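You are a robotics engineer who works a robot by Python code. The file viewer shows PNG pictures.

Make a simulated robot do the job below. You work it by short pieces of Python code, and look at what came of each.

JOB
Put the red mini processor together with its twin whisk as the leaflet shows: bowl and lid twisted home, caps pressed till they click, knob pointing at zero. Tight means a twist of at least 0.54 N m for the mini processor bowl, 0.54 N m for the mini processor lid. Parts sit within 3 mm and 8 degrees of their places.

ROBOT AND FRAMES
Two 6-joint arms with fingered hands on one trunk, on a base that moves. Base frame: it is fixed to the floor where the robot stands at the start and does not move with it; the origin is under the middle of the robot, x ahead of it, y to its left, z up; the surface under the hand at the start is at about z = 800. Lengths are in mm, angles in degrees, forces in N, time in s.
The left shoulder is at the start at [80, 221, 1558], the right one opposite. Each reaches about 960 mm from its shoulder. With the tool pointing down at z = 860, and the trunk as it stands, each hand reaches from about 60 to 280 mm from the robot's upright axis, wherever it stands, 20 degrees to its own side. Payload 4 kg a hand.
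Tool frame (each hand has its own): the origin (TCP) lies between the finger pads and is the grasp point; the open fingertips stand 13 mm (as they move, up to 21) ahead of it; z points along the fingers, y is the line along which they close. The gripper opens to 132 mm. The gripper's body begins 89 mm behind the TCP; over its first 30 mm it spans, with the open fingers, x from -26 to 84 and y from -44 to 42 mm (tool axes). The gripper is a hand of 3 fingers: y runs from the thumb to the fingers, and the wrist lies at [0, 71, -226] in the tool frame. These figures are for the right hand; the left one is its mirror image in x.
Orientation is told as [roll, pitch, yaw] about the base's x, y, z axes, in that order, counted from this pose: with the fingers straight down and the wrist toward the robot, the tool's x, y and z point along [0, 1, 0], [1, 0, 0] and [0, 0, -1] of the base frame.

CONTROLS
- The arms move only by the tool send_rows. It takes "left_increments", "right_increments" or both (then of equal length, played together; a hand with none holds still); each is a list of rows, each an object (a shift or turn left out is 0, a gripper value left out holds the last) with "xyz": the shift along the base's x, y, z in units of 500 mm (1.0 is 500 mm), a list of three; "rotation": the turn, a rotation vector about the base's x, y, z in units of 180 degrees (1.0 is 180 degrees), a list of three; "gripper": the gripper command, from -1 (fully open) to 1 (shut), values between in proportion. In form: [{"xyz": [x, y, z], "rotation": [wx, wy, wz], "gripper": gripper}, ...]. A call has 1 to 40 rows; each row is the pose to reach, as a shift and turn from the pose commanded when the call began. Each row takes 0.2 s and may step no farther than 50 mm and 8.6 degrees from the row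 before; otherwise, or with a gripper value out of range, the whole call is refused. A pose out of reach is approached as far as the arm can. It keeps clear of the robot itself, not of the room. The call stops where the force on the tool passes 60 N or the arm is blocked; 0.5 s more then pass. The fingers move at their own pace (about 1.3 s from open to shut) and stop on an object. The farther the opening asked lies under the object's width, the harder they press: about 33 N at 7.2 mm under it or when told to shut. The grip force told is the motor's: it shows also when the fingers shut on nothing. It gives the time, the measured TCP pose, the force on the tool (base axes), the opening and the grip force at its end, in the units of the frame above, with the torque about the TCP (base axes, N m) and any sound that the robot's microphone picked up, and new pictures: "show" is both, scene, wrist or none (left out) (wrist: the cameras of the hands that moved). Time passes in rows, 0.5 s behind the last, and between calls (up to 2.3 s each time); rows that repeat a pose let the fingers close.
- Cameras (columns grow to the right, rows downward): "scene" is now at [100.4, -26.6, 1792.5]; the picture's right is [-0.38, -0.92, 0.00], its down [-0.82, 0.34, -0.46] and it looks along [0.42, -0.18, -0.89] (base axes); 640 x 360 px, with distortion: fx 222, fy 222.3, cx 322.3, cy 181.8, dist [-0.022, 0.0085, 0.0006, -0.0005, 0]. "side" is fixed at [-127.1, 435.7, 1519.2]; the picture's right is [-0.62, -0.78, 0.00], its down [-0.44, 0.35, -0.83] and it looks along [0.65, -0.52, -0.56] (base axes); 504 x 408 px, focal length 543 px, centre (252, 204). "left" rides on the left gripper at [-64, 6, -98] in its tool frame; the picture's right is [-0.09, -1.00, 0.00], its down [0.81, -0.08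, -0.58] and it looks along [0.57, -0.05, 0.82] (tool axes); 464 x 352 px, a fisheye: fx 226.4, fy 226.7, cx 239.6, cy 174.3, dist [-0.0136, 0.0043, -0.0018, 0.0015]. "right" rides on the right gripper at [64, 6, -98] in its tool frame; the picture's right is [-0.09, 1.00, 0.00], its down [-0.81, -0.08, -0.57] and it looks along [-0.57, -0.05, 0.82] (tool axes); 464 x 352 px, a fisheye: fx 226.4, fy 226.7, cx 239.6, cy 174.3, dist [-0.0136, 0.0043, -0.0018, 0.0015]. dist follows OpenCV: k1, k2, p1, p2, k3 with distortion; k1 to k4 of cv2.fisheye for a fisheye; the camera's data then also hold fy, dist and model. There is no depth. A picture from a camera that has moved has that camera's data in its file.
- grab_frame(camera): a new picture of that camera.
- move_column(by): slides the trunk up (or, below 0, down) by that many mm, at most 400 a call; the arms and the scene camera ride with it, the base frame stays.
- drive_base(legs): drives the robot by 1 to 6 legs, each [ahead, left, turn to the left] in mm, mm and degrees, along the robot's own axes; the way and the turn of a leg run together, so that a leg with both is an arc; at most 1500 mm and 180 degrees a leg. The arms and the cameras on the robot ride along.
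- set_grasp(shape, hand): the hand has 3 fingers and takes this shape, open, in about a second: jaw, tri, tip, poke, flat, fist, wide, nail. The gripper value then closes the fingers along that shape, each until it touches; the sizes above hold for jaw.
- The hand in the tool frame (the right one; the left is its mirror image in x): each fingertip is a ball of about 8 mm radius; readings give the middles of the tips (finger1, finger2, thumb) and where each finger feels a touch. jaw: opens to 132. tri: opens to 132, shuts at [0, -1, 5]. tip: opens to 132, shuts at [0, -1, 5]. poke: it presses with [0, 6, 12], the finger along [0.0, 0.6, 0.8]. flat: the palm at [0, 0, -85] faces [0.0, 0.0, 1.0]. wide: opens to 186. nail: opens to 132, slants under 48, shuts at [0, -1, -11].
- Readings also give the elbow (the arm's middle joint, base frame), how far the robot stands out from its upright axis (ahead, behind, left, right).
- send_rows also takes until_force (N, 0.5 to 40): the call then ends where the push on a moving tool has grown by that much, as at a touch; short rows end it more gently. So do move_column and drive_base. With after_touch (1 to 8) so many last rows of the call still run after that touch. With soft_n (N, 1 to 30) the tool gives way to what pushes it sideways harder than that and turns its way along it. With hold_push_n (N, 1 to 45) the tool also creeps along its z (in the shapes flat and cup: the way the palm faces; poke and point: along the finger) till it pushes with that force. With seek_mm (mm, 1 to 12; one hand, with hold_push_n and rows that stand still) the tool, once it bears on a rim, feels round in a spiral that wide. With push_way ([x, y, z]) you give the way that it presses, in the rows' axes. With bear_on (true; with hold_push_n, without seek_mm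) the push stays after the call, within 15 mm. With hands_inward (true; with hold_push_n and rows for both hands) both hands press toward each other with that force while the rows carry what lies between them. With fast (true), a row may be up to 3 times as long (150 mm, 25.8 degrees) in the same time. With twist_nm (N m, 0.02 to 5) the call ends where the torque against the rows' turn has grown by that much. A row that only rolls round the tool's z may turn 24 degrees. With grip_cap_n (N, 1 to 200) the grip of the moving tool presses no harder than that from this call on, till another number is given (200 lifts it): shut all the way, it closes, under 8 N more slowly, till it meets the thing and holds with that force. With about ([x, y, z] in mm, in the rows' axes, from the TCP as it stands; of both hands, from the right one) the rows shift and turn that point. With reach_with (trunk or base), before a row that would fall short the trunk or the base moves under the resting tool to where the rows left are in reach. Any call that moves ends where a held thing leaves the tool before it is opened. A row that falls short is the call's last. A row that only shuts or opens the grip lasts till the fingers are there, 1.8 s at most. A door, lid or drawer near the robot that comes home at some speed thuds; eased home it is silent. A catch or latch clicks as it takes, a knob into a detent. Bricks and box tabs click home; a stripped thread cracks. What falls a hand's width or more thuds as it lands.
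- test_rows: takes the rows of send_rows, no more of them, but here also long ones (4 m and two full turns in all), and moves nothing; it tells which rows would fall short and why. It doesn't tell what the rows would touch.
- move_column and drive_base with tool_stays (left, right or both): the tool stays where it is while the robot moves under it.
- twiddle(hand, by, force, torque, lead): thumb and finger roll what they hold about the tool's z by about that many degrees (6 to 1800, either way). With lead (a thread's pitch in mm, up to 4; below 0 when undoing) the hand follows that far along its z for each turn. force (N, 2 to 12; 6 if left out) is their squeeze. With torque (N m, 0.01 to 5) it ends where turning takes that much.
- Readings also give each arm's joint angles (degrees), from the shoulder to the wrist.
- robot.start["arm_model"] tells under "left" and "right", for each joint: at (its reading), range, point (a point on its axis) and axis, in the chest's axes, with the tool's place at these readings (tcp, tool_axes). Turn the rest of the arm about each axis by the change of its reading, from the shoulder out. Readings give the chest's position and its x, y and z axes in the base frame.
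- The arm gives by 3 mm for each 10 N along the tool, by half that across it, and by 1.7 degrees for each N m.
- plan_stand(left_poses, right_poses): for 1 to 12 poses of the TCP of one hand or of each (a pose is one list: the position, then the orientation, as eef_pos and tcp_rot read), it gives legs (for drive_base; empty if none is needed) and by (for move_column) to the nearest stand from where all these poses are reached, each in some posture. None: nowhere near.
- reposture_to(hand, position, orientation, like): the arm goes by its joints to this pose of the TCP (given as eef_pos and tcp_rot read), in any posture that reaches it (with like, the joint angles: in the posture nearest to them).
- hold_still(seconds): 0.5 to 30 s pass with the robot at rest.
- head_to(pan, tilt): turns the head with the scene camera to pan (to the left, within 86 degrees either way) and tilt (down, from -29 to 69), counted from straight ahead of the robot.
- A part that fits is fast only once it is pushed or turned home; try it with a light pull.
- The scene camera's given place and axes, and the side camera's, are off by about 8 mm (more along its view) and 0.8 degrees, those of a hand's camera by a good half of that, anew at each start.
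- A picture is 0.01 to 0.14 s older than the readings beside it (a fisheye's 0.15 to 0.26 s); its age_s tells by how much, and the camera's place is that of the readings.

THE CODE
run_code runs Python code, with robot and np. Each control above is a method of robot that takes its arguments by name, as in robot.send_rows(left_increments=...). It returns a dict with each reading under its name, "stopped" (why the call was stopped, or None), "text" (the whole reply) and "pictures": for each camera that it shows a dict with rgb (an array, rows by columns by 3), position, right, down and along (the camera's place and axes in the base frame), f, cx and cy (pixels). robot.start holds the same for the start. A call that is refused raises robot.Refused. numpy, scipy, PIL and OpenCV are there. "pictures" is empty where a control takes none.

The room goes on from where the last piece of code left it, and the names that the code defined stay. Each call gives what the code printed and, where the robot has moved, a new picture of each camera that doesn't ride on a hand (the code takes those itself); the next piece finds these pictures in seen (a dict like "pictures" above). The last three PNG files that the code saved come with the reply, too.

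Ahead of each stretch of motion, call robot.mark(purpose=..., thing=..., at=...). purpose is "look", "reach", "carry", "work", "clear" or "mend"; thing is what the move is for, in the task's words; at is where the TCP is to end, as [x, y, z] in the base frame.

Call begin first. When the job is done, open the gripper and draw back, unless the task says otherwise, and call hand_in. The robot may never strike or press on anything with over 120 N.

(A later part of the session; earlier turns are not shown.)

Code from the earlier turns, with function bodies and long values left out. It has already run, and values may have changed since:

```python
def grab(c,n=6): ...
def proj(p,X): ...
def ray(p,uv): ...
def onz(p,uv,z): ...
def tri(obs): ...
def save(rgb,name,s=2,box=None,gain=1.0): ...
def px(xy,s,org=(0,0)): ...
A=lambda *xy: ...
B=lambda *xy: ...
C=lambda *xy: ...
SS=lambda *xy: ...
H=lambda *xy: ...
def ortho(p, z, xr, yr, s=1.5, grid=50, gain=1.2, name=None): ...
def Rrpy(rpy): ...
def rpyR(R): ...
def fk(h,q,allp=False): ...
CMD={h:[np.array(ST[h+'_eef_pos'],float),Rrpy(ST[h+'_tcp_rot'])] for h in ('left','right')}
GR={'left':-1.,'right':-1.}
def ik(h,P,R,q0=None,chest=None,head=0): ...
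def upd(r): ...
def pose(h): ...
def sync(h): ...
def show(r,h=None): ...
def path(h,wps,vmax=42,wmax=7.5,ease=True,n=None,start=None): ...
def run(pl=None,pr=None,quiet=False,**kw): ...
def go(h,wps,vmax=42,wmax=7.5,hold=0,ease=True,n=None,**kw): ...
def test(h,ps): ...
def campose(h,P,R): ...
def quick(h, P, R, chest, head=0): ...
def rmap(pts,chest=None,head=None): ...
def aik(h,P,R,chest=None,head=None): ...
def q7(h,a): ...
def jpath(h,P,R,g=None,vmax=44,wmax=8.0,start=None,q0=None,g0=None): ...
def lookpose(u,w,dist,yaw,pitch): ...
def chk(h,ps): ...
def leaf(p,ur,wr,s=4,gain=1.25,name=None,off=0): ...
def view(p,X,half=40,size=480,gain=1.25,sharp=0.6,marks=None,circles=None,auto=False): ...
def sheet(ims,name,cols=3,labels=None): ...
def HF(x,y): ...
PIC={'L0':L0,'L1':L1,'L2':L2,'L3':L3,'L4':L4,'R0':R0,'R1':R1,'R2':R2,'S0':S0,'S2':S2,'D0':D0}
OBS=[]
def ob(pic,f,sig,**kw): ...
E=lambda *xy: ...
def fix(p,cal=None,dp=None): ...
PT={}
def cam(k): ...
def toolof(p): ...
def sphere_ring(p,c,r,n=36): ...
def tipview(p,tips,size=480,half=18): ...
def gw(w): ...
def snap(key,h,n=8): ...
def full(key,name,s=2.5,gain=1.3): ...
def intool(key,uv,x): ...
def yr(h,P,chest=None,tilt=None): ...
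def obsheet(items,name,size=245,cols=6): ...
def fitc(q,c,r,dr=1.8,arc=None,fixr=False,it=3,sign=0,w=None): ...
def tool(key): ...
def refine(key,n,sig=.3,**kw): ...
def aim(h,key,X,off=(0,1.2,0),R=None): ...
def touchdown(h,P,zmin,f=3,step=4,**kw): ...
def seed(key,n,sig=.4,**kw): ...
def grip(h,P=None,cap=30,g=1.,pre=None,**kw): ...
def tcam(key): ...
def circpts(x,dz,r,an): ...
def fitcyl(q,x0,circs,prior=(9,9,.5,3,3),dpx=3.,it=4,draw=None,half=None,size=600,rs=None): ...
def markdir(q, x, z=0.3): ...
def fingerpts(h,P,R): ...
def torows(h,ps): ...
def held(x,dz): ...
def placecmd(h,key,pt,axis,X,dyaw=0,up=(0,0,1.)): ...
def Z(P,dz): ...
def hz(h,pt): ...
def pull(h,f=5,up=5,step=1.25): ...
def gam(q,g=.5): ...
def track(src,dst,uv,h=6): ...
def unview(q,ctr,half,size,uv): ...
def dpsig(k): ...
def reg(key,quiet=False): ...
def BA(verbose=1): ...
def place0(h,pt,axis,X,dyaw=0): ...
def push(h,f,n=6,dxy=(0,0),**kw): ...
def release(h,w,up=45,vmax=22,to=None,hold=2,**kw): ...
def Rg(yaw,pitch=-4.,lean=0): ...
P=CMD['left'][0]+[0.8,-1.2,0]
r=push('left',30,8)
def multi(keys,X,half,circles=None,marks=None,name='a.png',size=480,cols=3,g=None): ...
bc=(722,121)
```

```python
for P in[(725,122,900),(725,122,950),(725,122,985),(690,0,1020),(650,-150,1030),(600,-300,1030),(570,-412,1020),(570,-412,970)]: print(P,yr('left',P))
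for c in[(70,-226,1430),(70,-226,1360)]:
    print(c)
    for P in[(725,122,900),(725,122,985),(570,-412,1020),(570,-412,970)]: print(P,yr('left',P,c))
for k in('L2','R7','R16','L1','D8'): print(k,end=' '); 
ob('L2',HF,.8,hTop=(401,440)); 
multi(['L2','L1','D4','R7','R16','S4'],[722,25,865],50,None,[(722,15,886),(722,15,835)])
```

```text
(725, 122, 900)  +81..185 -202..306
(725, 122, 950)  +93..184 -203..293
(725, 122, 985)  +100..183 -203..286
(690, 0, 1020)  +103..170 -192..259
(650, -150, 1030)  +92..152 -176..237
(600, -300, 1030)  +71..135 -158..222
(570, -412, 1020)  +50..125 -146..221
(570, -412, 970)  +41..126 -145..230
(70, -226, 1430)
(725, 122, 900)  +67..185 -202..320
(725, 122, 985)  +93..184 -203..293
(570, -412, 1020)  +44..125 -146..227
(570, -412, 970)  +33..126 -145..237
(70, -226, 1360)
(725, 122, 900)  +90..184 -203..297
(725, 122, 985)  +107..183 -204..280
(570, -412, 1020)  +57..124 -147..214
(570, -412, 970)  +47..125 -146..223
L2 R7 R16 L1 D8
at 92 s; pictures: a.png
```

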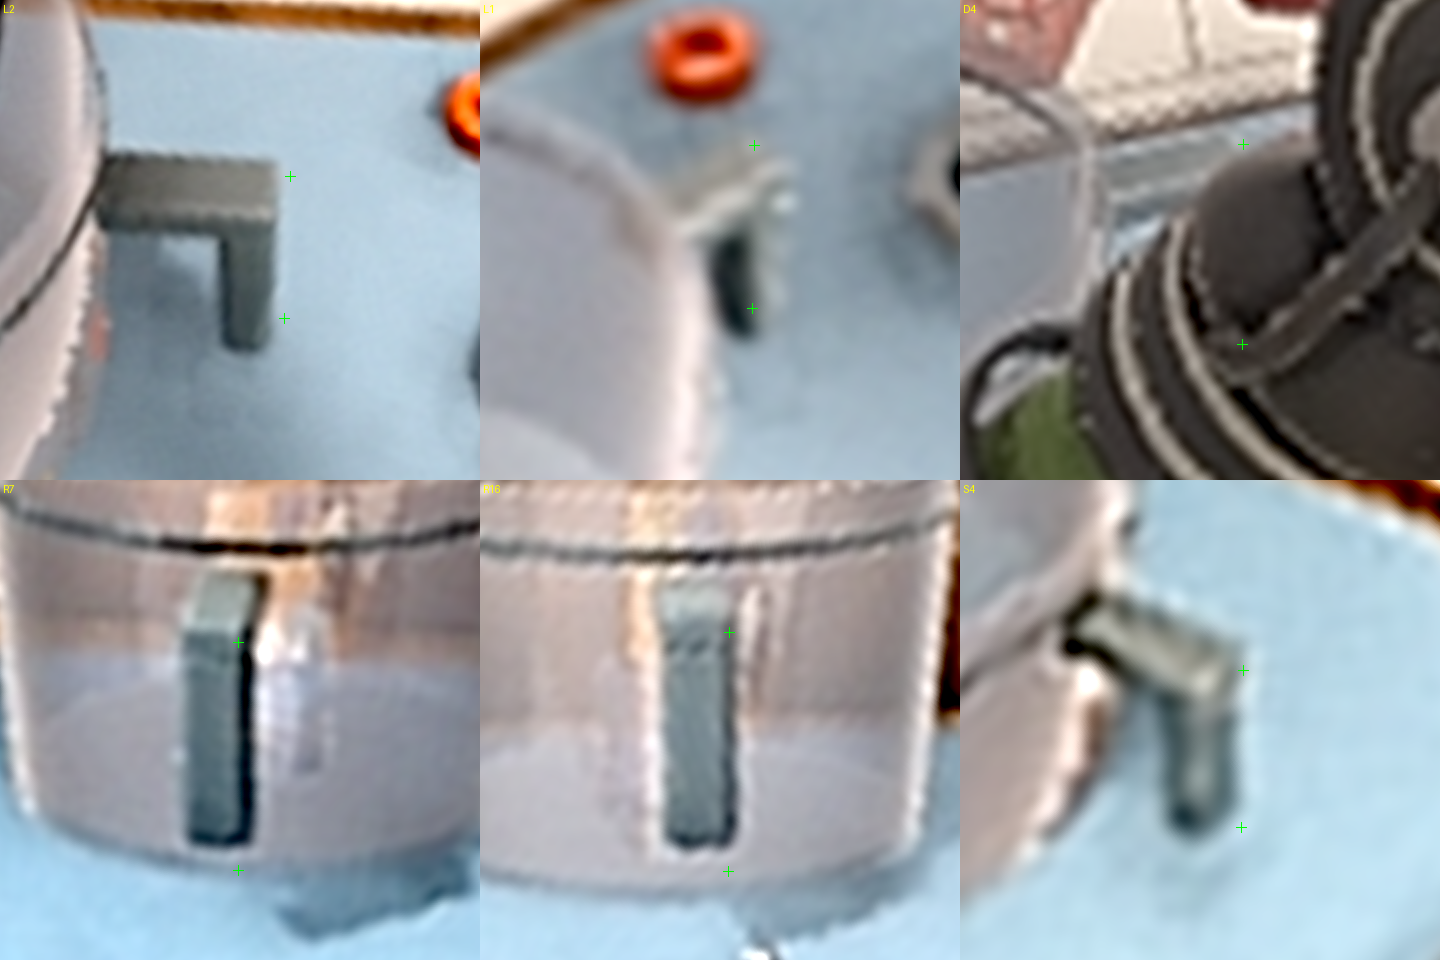

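```python
OBS[:]=[o for o in OBS if o[1]!='hTop']
P,R=CMD['left']
robot.mark(purpose='clear',thing='teal cap',at=list(Z(P,45)))
p=path('left',[(Z(P,18),None,1),(Z(P,52),None,gw(60))],vmax=24); run(p+[p[-1]]*2); sync('left'); snap('L15','left')
p=path('left',[((670,-300,1010),Rrpy([0,0,200]),-.6),((700,-60,1010),Rrpy([0,0,245]),-1),((725,122,968),Rrpy([0,0,285]),-1)],vmax=45); assert chk('left',p)
robot.mark(purpose='reach',thing='bowl',at=[725,122,900])
run(p)
r=upd(robot.set_grasp(shape='wide',hand='left')); GR['left']=-1; print(r['left_eef_pos'],r['left_width'],r['left_fingertips'])
snap('L16','left'); snap('D9','side'); snap('S9','scene'); full('L15','a.png'); full('L16','b.png'); full('D9','c.png',3)
```

```text
t=93.1 stop=None
 left pos [664.8, -474.0, 941.1] rot [-0.2, -4.3, -179.8] F [0.1, 0.9, -0.5] T [0.0, 0.06, 0.02] w 59.9 g 0.0 q [-41.8, 46.5, 0.0, 52.4, -26.1, -74.1, -132.2]
  left_mean force: [-0.03, -0.04, 0.04]
  right_mean force: [-0.2, 0.26, 0.02]
  left joints allow a turn about the tool's z of: [30.0, -40.0]
L15 tcp [ 665.6 -473.8  941.7] read-cam [-1.6 -0.5 -1.2] tcp-cmd [0.8 0.2 0.6]
left reach margin 60 bend max 111 roll 98..135
t=97.8 stop=None
 left pos [726.7, 122.4, 969.1] rot [0.1, 0.2, -75.2] F [-0.2, -0.6, 0.0] T [-0.02, 0.0, -0.04] w 132.0 g 0.0 q [10.6, 35.5, 0.0, 76.0, -43.2, -111.4, -97.9]
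  left joints allow a turn about the tool's z of: [80.0, 0.0]
[726.3, 122.2, 969.1] 185.9 [[-12.1, 102.4, -12.9], [12.0, 102.0, -13.0], [-0.1, -102.3, -13.9]]
L16 tcp [726.3 122.8 969.6] read-cam [ 0.  -1.2 -0.9] tcp-cmd [1.3 0.8 1.6]
at 99 s; pictures: scene, side, a.png, b.png, c.png
```

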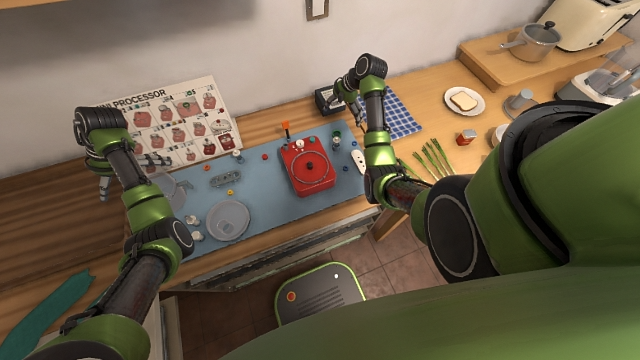

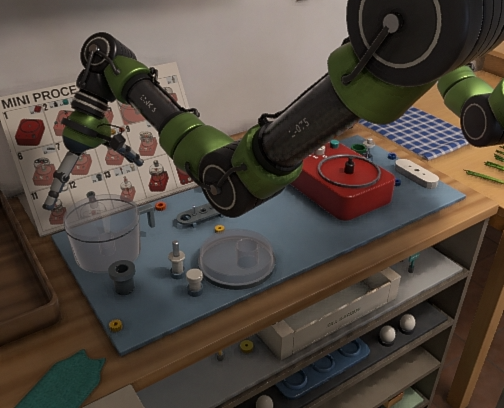

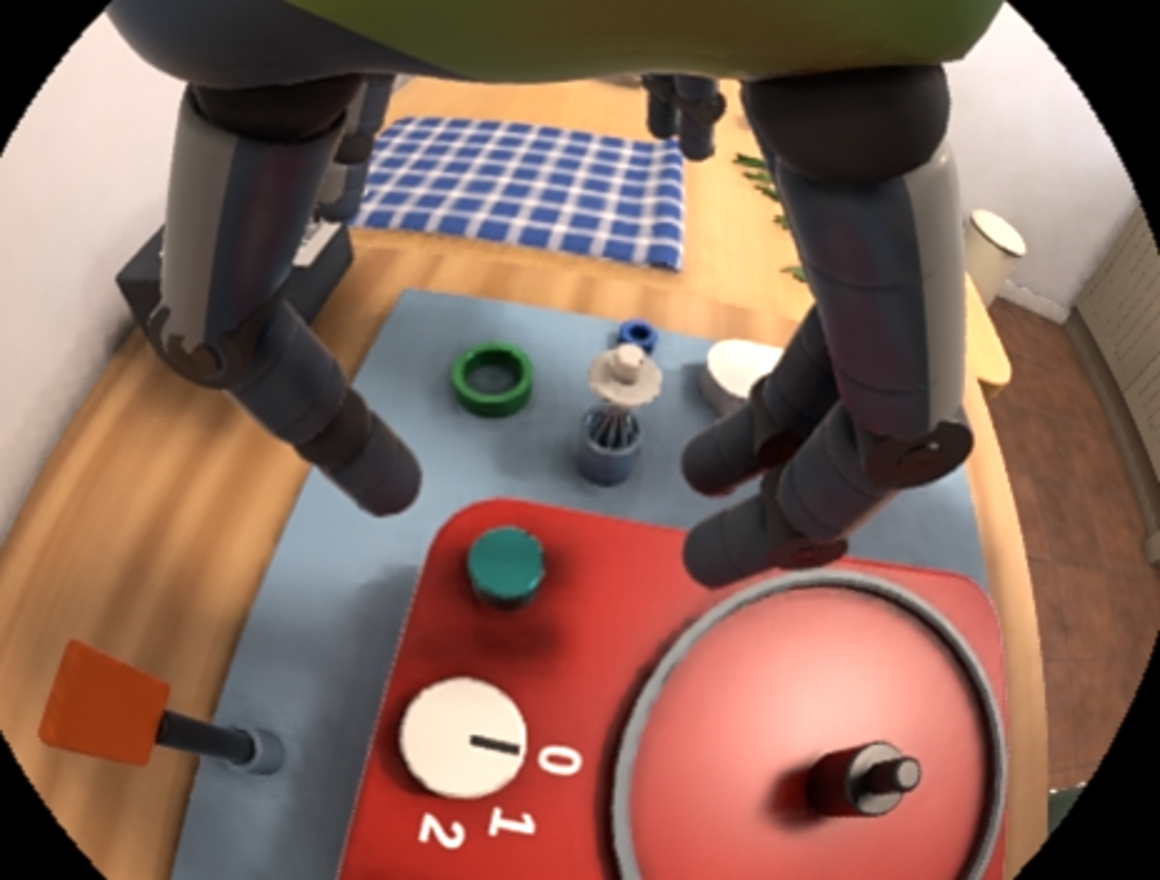

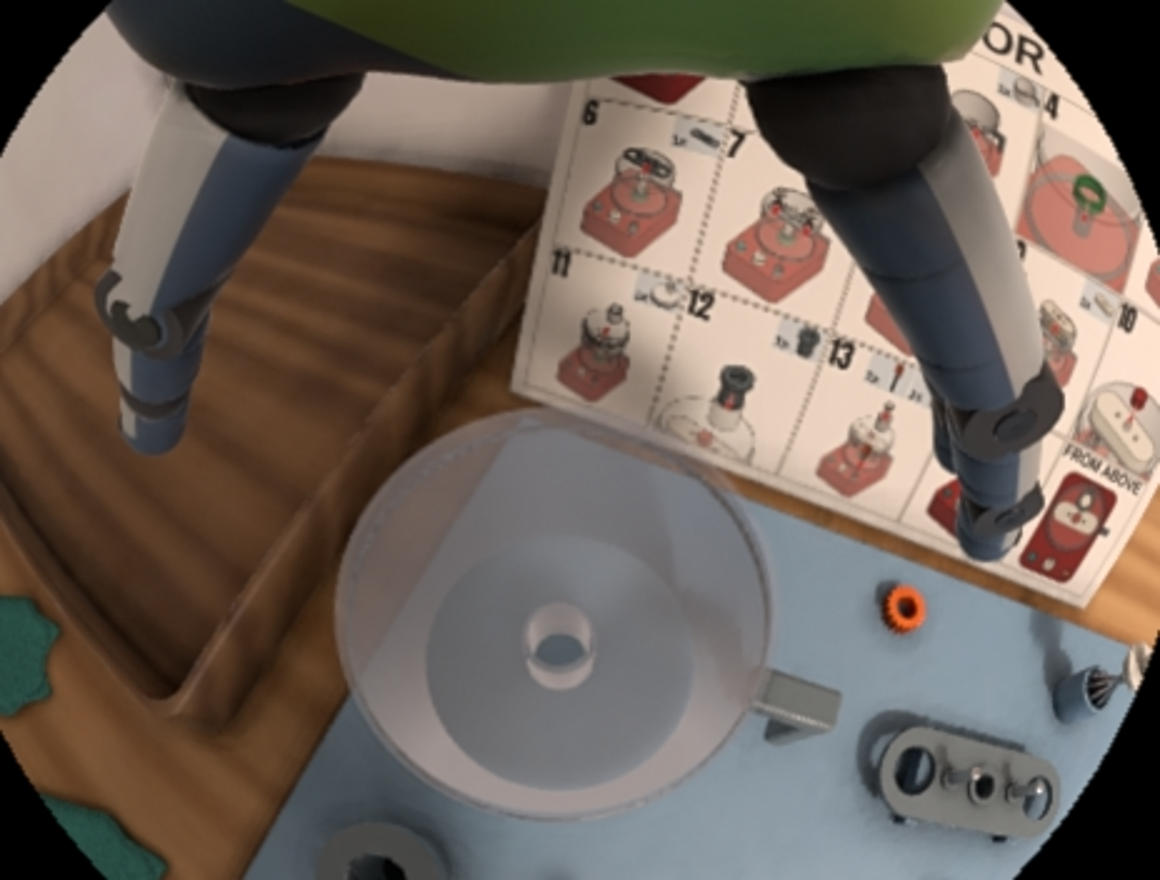

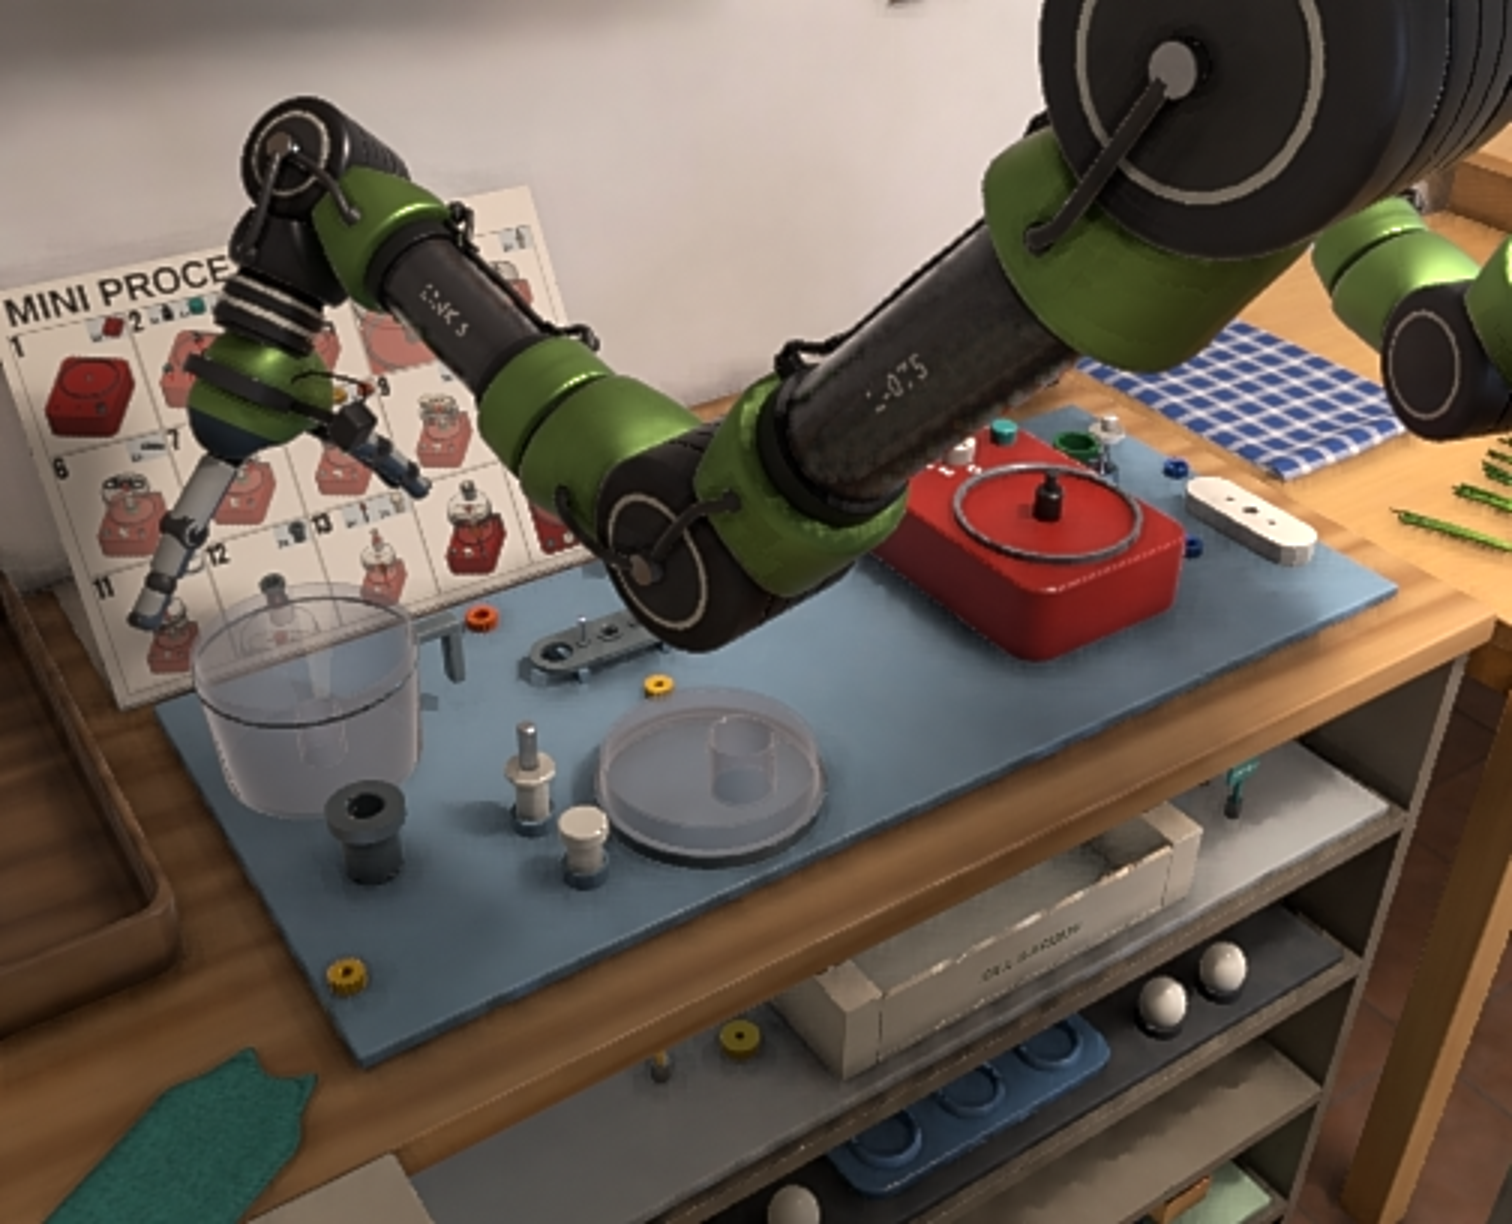

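```python
ob('L15',HF,.5,d0=(560,761),d2=(441,832),green=(492,371),blueB=(638,331),beat2=(629,354),matBR=(405,290),coupP=(907,772),tealP=(506,560)); reg('L15')
ob('L11',HF,.5,coupP=(957,756)); ob('L14',HF,.5,coupP=(970,752),d0=(566,750),d2=(426,832),green=(491,336),matBR=(398,257))
ob('L16',HF,.5,org=(907,609),carC=(984,786),cpL=(980,777),cpR=(1040,792)); OBS[:]=[o for o in OBS if not(o[0]=='L16' and o[1] in('cpL','carC'))]
BA(); reg('L16'); print(PT['coupP'])
ims=[]
for k in('L16','L0'):
    x=fitcyl(cam(k),[725,122,908],[(0,70.3,(-180,180))],prior=(5,5,.1,.05,.05),rs=2,dpx=3,draw=ims,half=115,size=700)
    x=fitcyl(cam(k),[725,122,815],[(0,62,(-180,180))],prior=(5,5,.1,.05,.05),rs=2,dpx=3)
sheet(ims,'a.png')
ortho(cam('L16'),888,(690,760),(5,75),10,10,1.4,'b.png')
for n,uv,x in[('tPIP',(138,318),-11),('fPIP',(1012,425),-23),('fDIP',(1010,517),-21)]: print(n,intool('L16',HF(*uv),x).round(1))
```

```text
L15 dp [ 1.54  0.39 -0.32  0.03 -0.1   0.05] {'d0': (0.3, 0.6), 'd2': (-0.1, -0.6), 'green': (-0.5, -0.1), 'blueB': (0.4, -0.4), 'beat2': (0.2, -0.3), 'matBR': (0.3, 0.8)}
cost 78.2 n 272
left [-1.24  4.49 -3.03 -0.08  0.09  0.19] [0.65 0.82 0.81 0.14 0.13 0.1 ]
right [-4.56 -1.37 -8.97 -0.12  0.47 -0.52] [0.45 0.61 0.82 0.08 0.08 0.09]
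  res R15 beat1 [-1.3 -0.2]
  res R19 red [-0.3 -2.3]
  res L11 tpin [-0.   1.5]
L16 dp [ 0.49  0.16 -0.17  0.02 -0.03  0.06] {'org': (0.0, -0.1), 'cpR': (0.1, 0.4)}
[ 572.4337201  -412.57050831  920.94348487]
fit [726.22 124.76 908.    -0.    -0.  ] dr [-0.41] sd [0.17 0.11 0.1  0.05 0.05] cost/n 0.12
fit [727.1  122.88 815.    -0.    -0.  ] dr [0.53] sd [0.16 0.14 0.1  0.05 0.05] cost/n 0.02
fit [726.17 124.85 908.     0.    -0.  ] dr [-0.03] sd [0.2  0.15 0.1  0.05 0.05] cost/n 0.14
fit [726.29 123.24 815.     0.    -0.  ] dr [0.43] sd [0.22 0.25 0.1  0.05 0.05] cost/n 0.05
tPIP [-11.  -66.  -56.5]
fPIP [-23.   61.3 -58.9]
fDIP [-21.   84.  -32.1]
at 99 s; pictures: a.png, b.png
```

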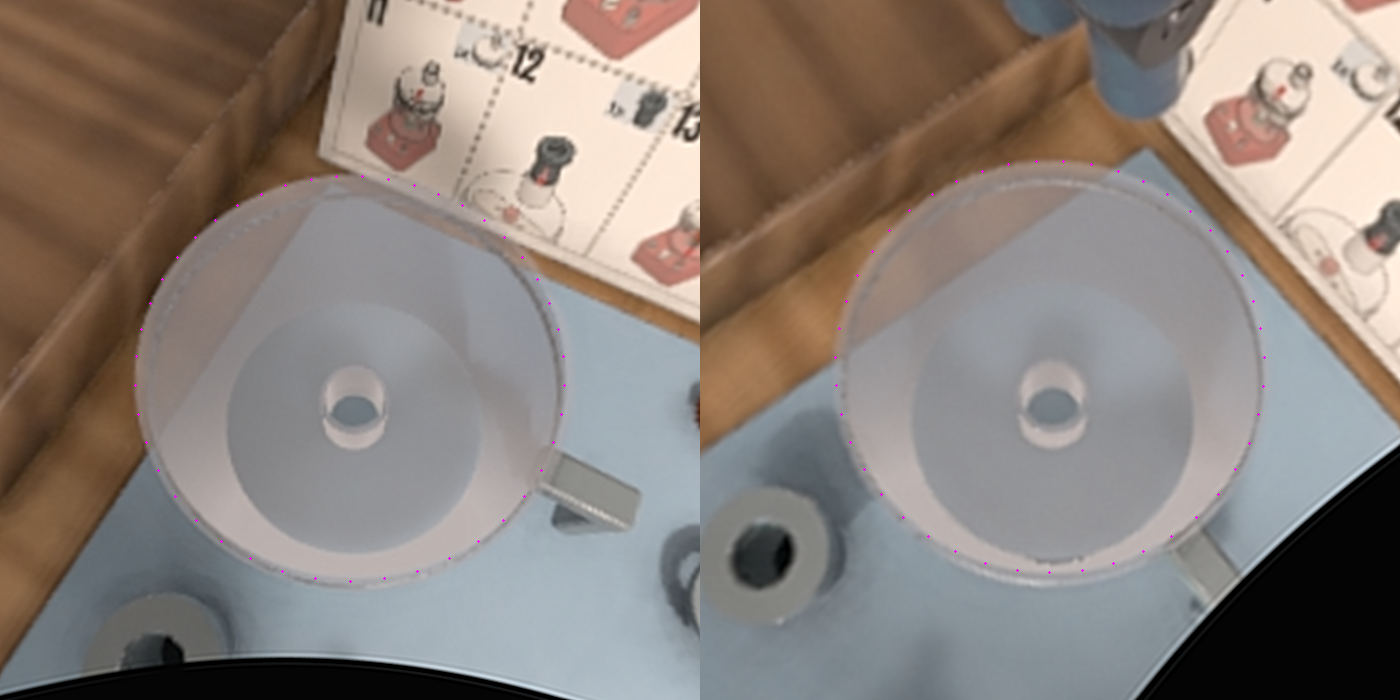

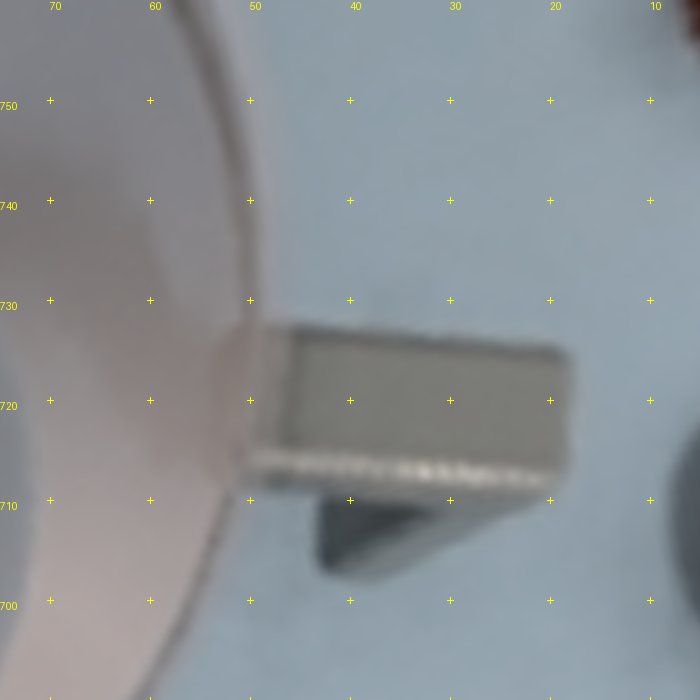

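```python
BC=np.array([726.5,123.5]); HB=-94.2
ww=lambda w:1-2*w/186.
R=Rrpy([0,0,295]); P=aim('left','L16',[*BC,901],(0,.5,0),R)
p=path('left',[(Z(P,25),R,ww(166)),(P,R,ww(164))],vmax=22); assert chk('left',p)
run(p+[p[-1]])
r=grip('left',None,30); snap('L17','left'); snap('D10','side'); full('L17','a.png'); save(PIC['D10']['rgb'],'b.png',7,(30,110,200,290),1.3)
```

```text
left reach margin 73 bend max 112 roll 82..95
t=100.5 stop=None
 left pos [728.3, 124.5, 900.8] rot [0.1, 0.0, -65.2] F [0.3, 0.3, -0.3] T [0.0, 0.0, 0.03] w 164.2 g 0.1 q [11.1, 36.0, 0.0, 63.6, -40.2, -108.6, -82.2]
  left joints allow a turn about the tool's z of: [90.0, -10.0]
t=102.0 stop=None
 left pos [727.7, 125.7, 902.8] rot [0.1, 0.2, -65.2] F [1.9, -1.6, 1.9] T [0.07, 0.05, 0.04] w 135.1 g 30.3 q [11.1, 36.0, 0.0, 63.7, -40.4, -108.7, -82.3]
  left_mean force: [0.27, -0.28, 0.31]
  left_touch: [[-10.9, 71.5, -4.1], [9.9, 72.4, -4.5], [0.0, -70.2, -5.2]]
  right_mean force: [0.02, -0.05, -0.07]
  left joints allow a turn about the tool's z of: [90.0, -10.0]
[[-12.0, 78.4, 2.3], [11.9, 77.4, 2.7], [-0.5, -77.7, 1.9]]
L17 tcp [728.  125.2 901.8] read-cam [-0.5  0.9  2. ] tcp-cmd [3.5 2.4 2.2]
at 102 s; pictures: scene, side, a.png, b.png
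```

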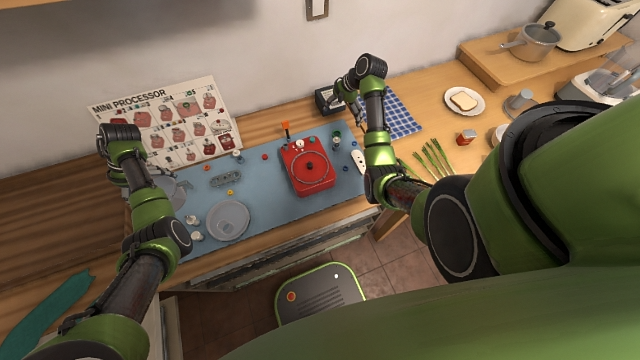

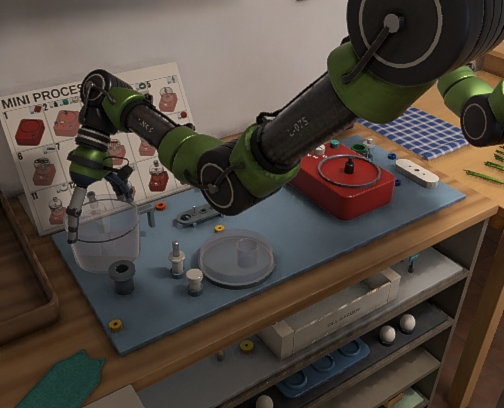

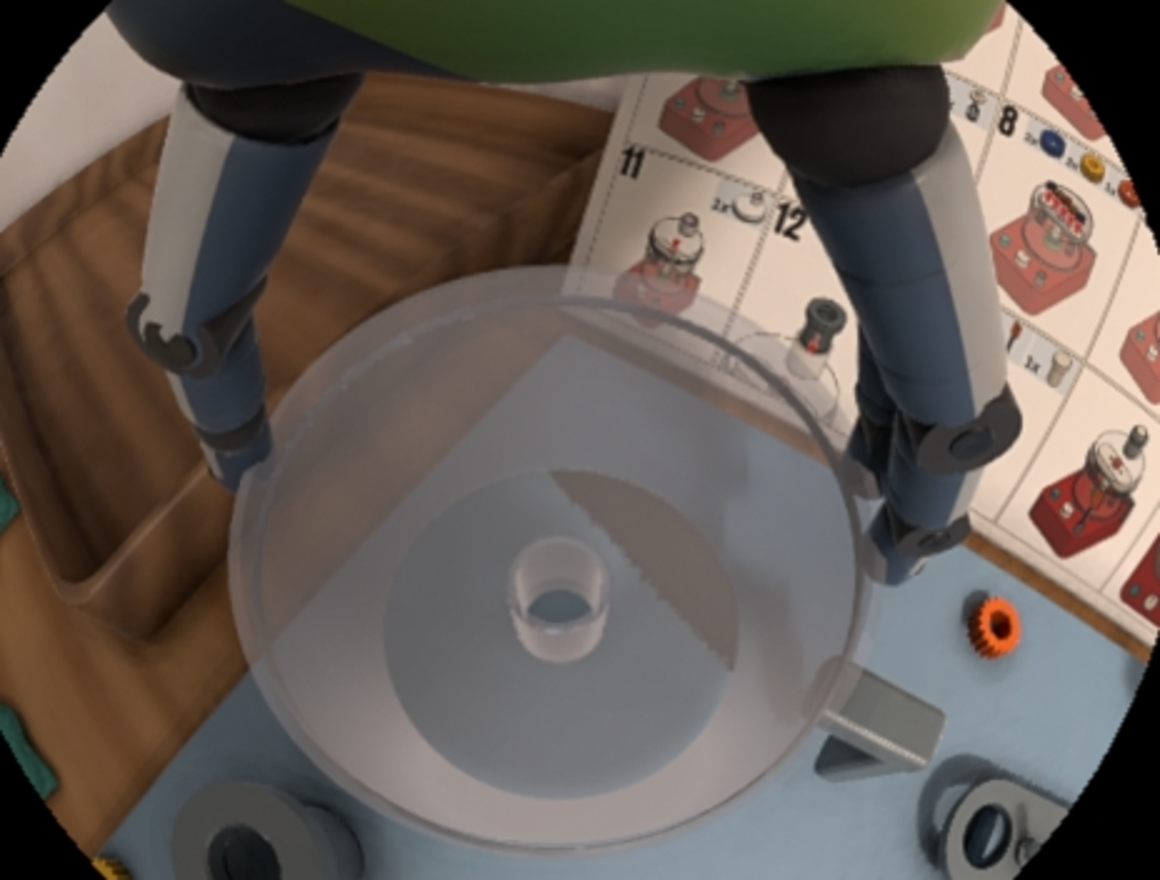

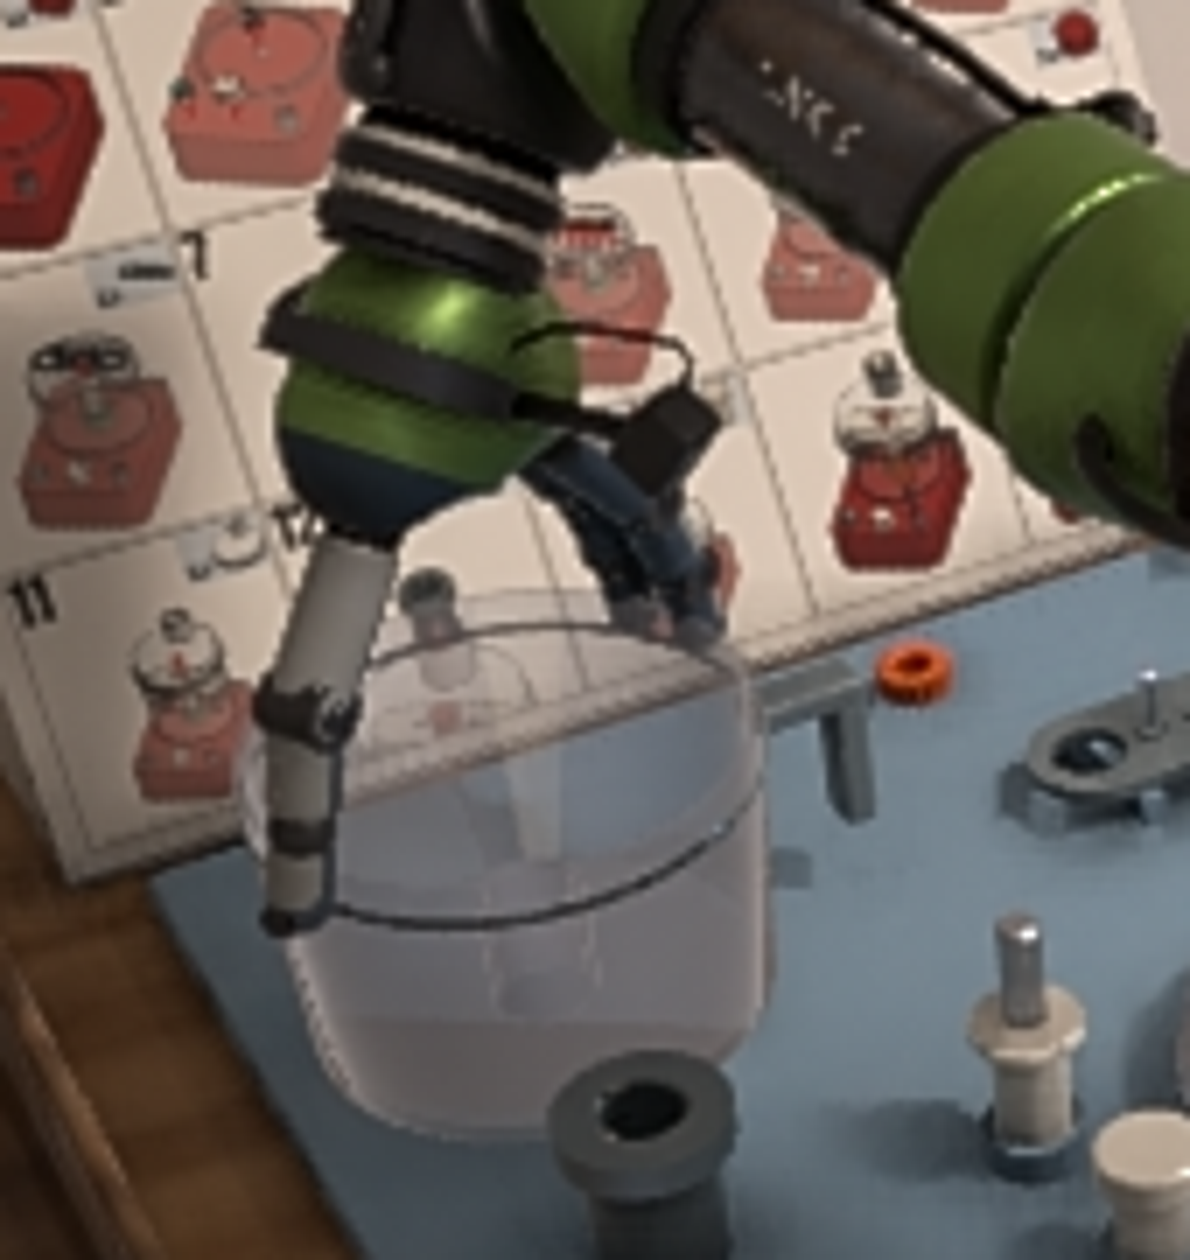

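```python
robot.mark(purpose='carry',thing='bowl to the base',at=[570,-412,1020])
P,R=CMD['left']
p=path('left',[(Z(P,28),Rrpy([0,0,292]))],vmax=14); assert chk('left',p); r=run(p+[p[-1]]*2); print(r['left_fingertips'])
snap('L18','left'); ims=[]
BOWL=[(0,70.2,(-70,70)),(0,70.2,(115,245)),(-91,62.4,(-180,180))]
for k in('L17','L18'): xb=fitcyl(tcam(k),(0,-1,4.5,0,0),BOWL,prior=(4,4,1,2,2),rs=.7,draw=ims,half=115,size=700)
sheet(ims,'a.png')
```

```text
left reach margin 76 bend max 111 roll 83..88
t=103.4 stop=None
 left pos [727.6, 124.5, 928.2] rot [0.0, 0.2, -68.4] F [-0.1, 0.0, -2.0] T [0.04, -0.02, -0.03] w 142.6 g 29.8 q [10.9, 35.7, 0.0, 68.8, -41.6, -110.6, -88.0]
  left_mean force: [-0.26, -0.18, -1.7]
  left_touch: [[-11.1, 70.8, -3.9], [10.3, 69.8, -5.5], [0.1, -70.9, -4.9]]
  right_mean force: [0.01, -0.39, -0.16]
  left joints allow a turn about the tool's z of: [90.0, -10.0]
[[-12.1, 76.7, 2.5], [11.8, 75.5, 4.4], [0.4, -78.7, 2.4]]
L18 tcp [727.3 123.9 928. ] read-cam [0.6 1.3 0.4] tcp-cmd [2.8 1.  0.4]
fit [-2.17 -0.72  5.66 -0.25  0.83] dr [ 1.25 -0.66 -0.38] sd [0.52 0.23 0.52 0.15 0.27] cost/n 0.09
fit [-2.46  0.25  4.97  0.09  0.41] dr [ 0.86 -0.75 -0.05] sd [0.52 0.21 0.52 0.13 0.26] cost/n 0.06
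at 103 s; pictures: scene, side, a.png
```

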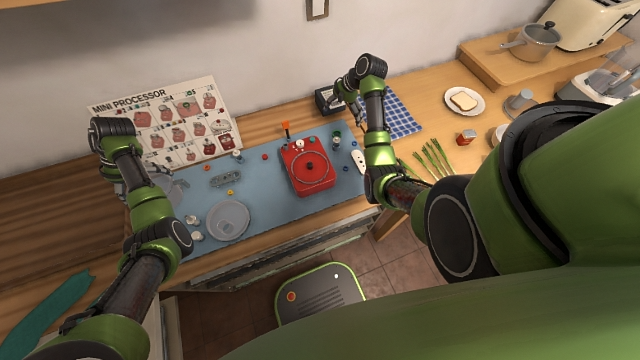

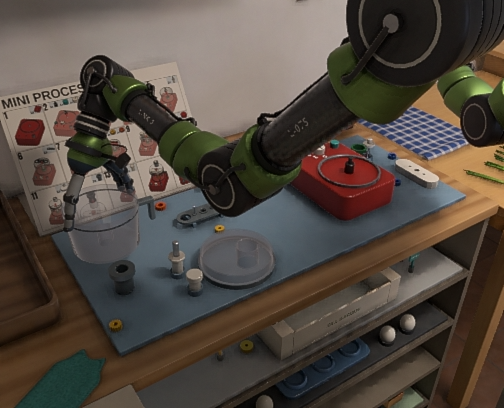

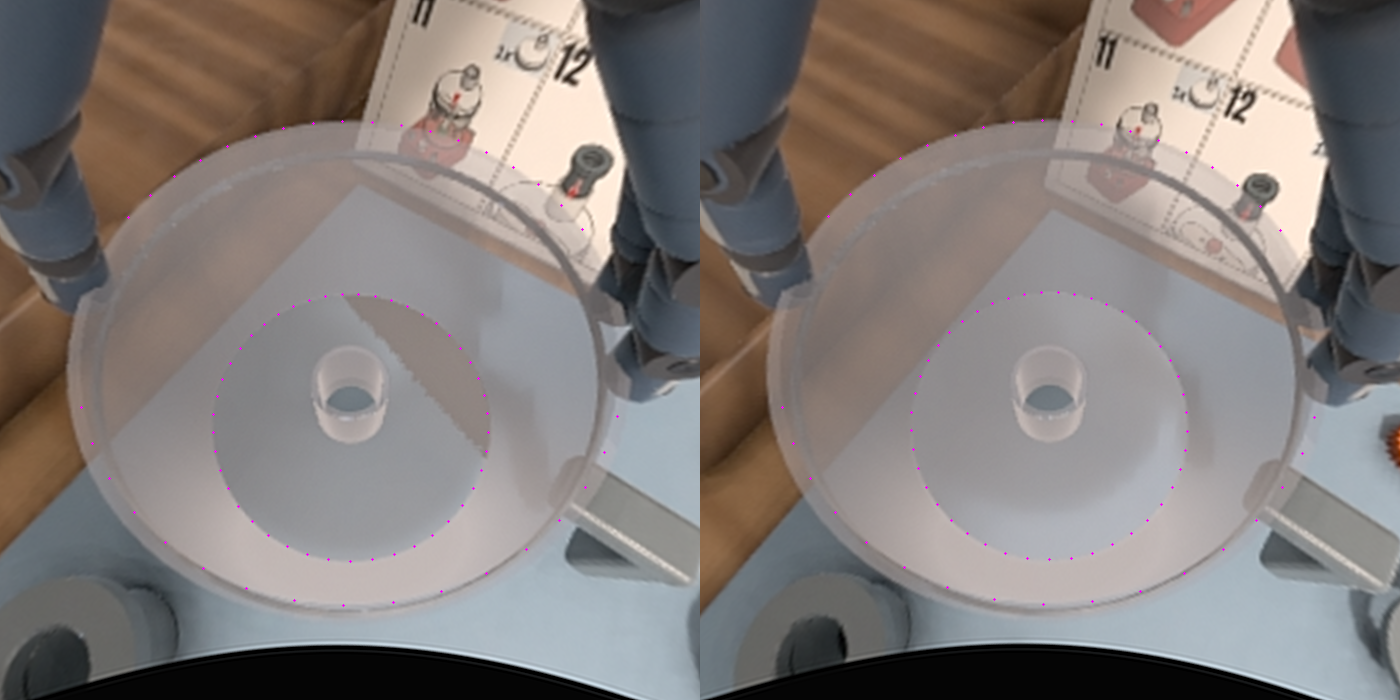

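```python
bp,ba=held(xb,-94.5); print(bp)
Rf=Rrpy([0,0,155]); Pf=np.array([570.4,-412.2,926])-Rf@bp; print(Pf)
p=path('left',[((722,105,975),Rrpy([0,0,280])),((700,20,1015),Rrpy([0,0,248])),((650,-150,1026),Rrpy([0,0,205])),((600,-310,1026),Rrpy([0,0,173])),(Pf,Rf)],vmax=38,wmax=7); assert chk('left',p)
r=run(p+[p[-1]]*2); print(r['left_fingertips'])
snap('L19','left'); snap('R22','right'); full('L19','a.png'); full('R22','b.png')
```

```text
[-3.14373657 -0.40398267 89.52522108]
[ 568.70526688 -414.87846248 1015.52522108]
left reach margin 97 bend max 111 roll 92..162
t=109.2 stop=None
 left pos [569.8, -414.6, 1018.5] rot [0.3, -0.1, 154.8] F [-0.8, 0.0, -2.3] T [-0.04, -0.01, 0.0] w 141.8 g 29.9 q [-43.3, 27.1, 0.0, 99.3, -13.9, -88.5, -162.1]
  left_mean force: [-0.27, -0.37, -1.91]
  left_touch: [[-11.0, 71.1, -4.0], [9.8, 70.4, -3.8], [0.4, -70.8, -3.6]]
  right_mean force: [-0.1, 0.05, -0.25]
  left joints allow a turn about the tool's z of: [10.0, -60.0]
[[-12.1, 76.7, 2.5], [11.8, 75.5, 4.4], [0.4, -78.7, 2.4]]
L19 tcp [ 569.2 -414.7 1019.1] read-cam [ 1.1  0.2 -1.3] tcp-cmd [0.5 0.2 3.6]
R22 tcp [ 689.6 -613.8  951.3] read-cam [-1.6  2.2 -0.2] tcp-cmd [ 0.3 -1.7 -0.3]
at 109 s; pictures: scene, side, a.png, b.png
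```

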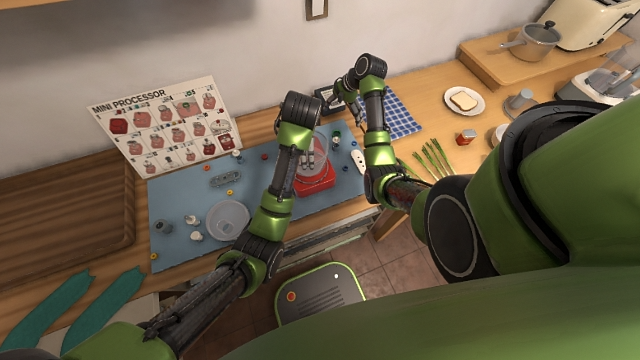

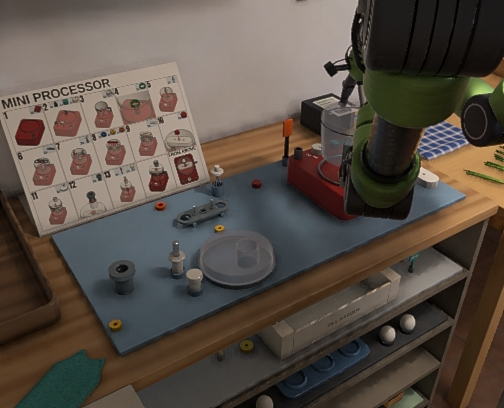

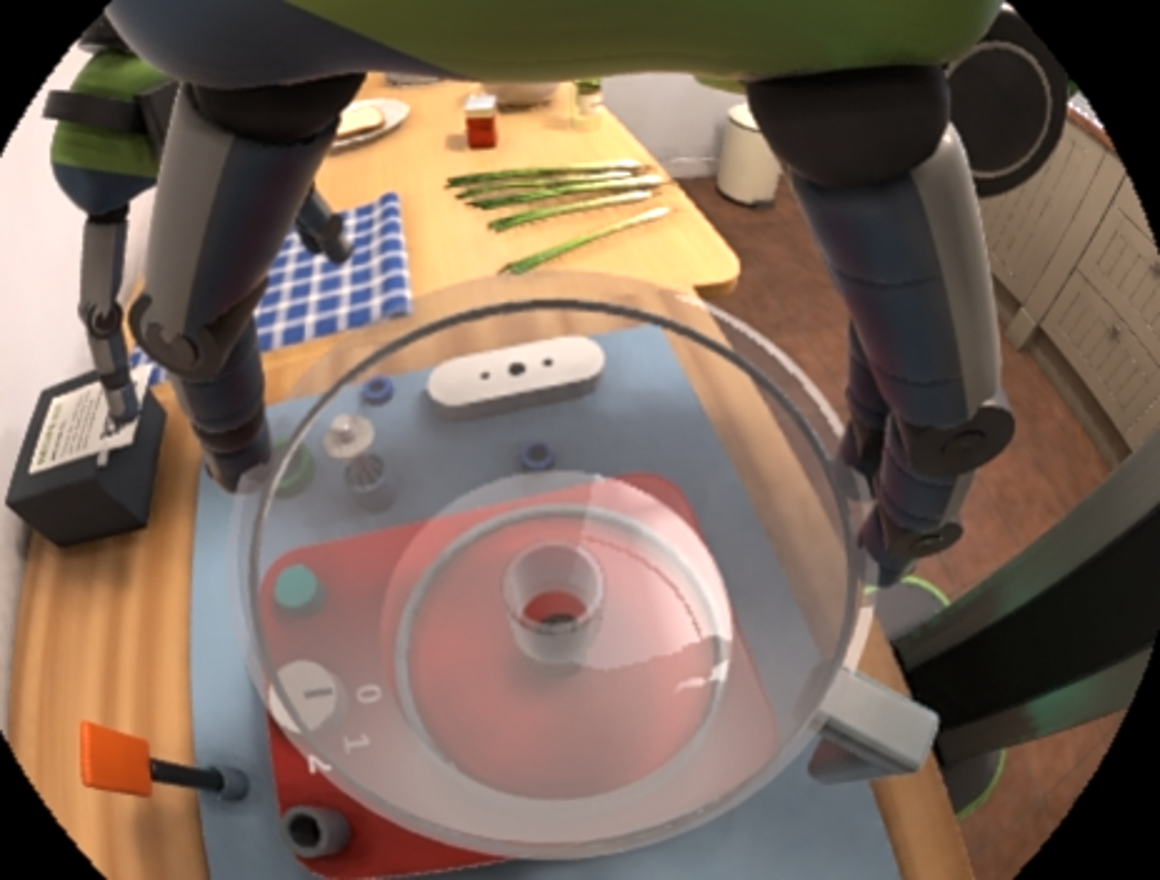

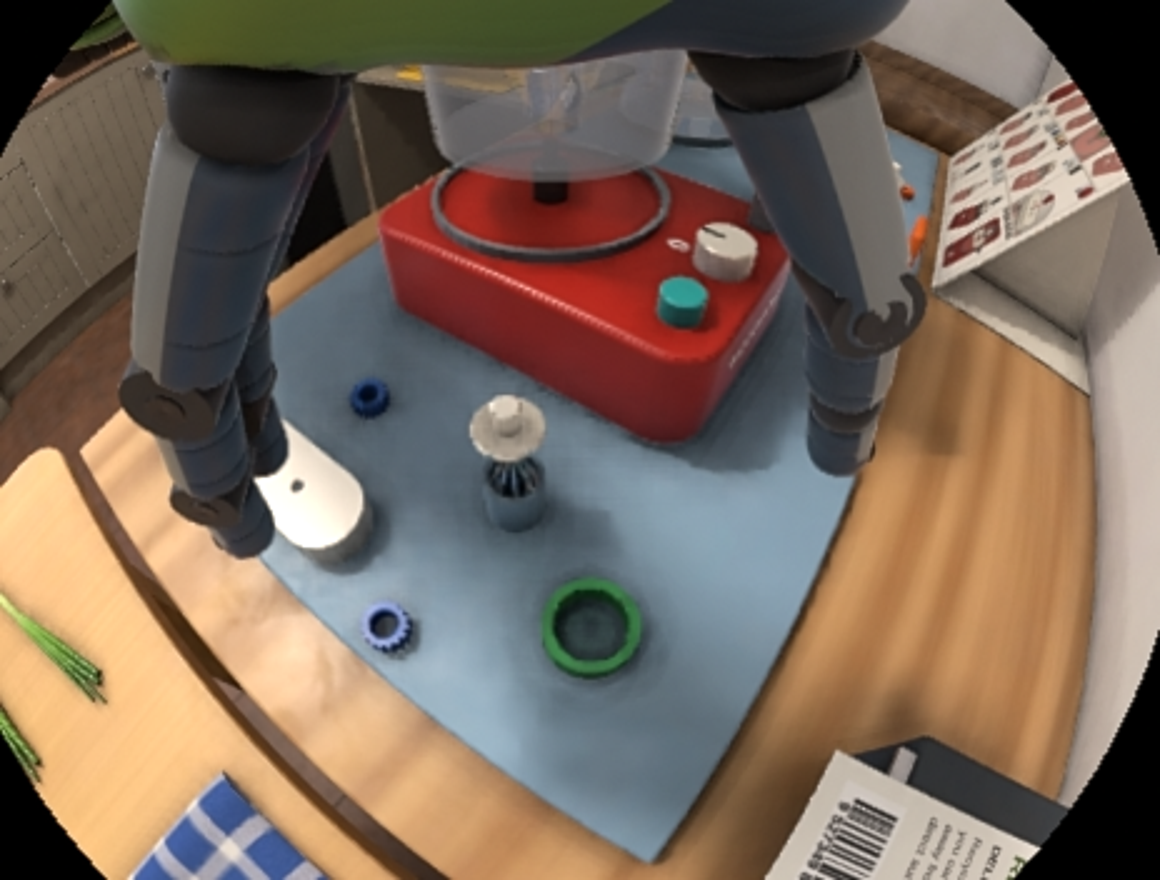

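```python
ob('L19',HF,.5,covC=(517,369),covF=(485,376),covN=(547,362),blueA=(537,454),blueB=(377,388),d0=(369,694),sock=(301,830),beat2=(339,426),tealP=(295,586))
ob('R22',HF,.5,blueA=(369,393),blueB=(386,623),green=(591,625),beat2=(505,406),d0=(678,245),covF=(297,486),matBR=(653,863),tealP=(684,290))
BA(); reg('L19'); reg('R22'); print(PT['tealP'])
ims=[]
xb=fitcyl(tcam('L19'),(-2.5,0.3,4,0,0),[(0,71.2,(-60,60)),(-91,62.4,(-180,180)),(-58,14.5,(-180,180))],prior=(4,4,.7,1,1),rs=.7,draw=ims,half=100,size=700)
bp,ba=held(xb,-94.5); Pm,Rm=tool('L19'); print('foot',Pm+Rm@bp,Rm@ba)
x=fitcyl(cam('L19'),[*PT['pin'][:2],887],[(0,72,(-180,180)),(0,67,(-180,180))],prior=(4,4,.3,.1,.1),rs=.7,dpx=1.5,draw=ims,half=100,size=700)
x=fitcyl(cam('R22'),[*PT['pin'][:2],930],[(0,65,(95,265))],prior=(4,4,3,.3,.3),rs=.5,dpx=3,draw=ims,half=100,size=700)
x=fitcyl(cam('R22'),[*PT['pin'][:2],887],[(0,72.2,(60,110)),(0,72.2,(250,300)),(-5,72.2,(100,260))],prior=(4,4,.5,.1,.1),rs=.5,dpx=1.5,draw=ims,half=100,size=700)
sheet(ims,'a.png',2)
```

```text
cost 86.3 n 289
left [-1.83  4.36 -3.12 -0.09  0.28  0.2 ] [0.61 0.8  0.79 0.13 0.11 0.1 ]
right [-4.39 -1.45 -8.74 -0.11  0.45 -0.5 ] [0.43 0.6  0.8  0.07 0.08 0.08]
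  res R3 green [-1.6 -0.1]
  res R15 beat1 [-1.3 -0.1]
  res R19 red [-0.3 -2.3]
  res L11 tpin [-0.   1.5]
L19 dp [ 0.46 -0.06  0.27 -0.05 -0.07  0.07] {'covC': (0.3, 0.1), 'covF': (0.0, 0.3), 'covN': (-0.2, -0.2), 'blueA': (0.2, -0.5), 'blueB': (0.4, 0.1), 'd0': (0.5, 0.0), 'sock': (-0.6, -0.0), 'beat2': (-0.6, 0.8), 'tealP': (0.4, -0.3)}
R22 dp [-0.18  0.03 -0.35 -0.03  0.04 -0.05] {'blueA': (0.2, -0.5), 'blueB': (0.4, -0.3), 'green': (0.1, 0.1), 'beat2': (-1.1, -0.1), 'd0': (-0.2, 0.1), 'covF': (-0.0, 0.3), 'matBR': (0.4, 0.2), 'tealP': (0.2, -0.0)}
[ 677.25366398 -473.08855661  895.48434861]
fit [-0.94  0.89  4.01 -0.29  1.52] dr [ 0.02  0.14 -1.82] sd [0.3  0.24 0.49 0.16 0.15] cost/n 0.06
foot [ 571.64708707 -412.39751647  928.97184153] [-0.00586289 -0.02090616  0.99976425]
fit [ 569.   -412.88  887.      0.01   -0.01] dr [-0.5   0.44] sd [0.13 0.16 0.3  0.1  0.1 ] cost/n 0.09
fit [ 572.46 -412.84  927.85    0.06    0.04] dr [0.01] sd [1.14 1.86 1.09 0.28 0.26] cost/n 0.04
fit [ 569.52 -410.73  886.86    0.02    0.01] dr [-0.1  -0.14 -0.22] sd [0.47 0.72 0.43 0.1  0.1 ] cost/n 0.08
at 109 s; pictures: a.png
```

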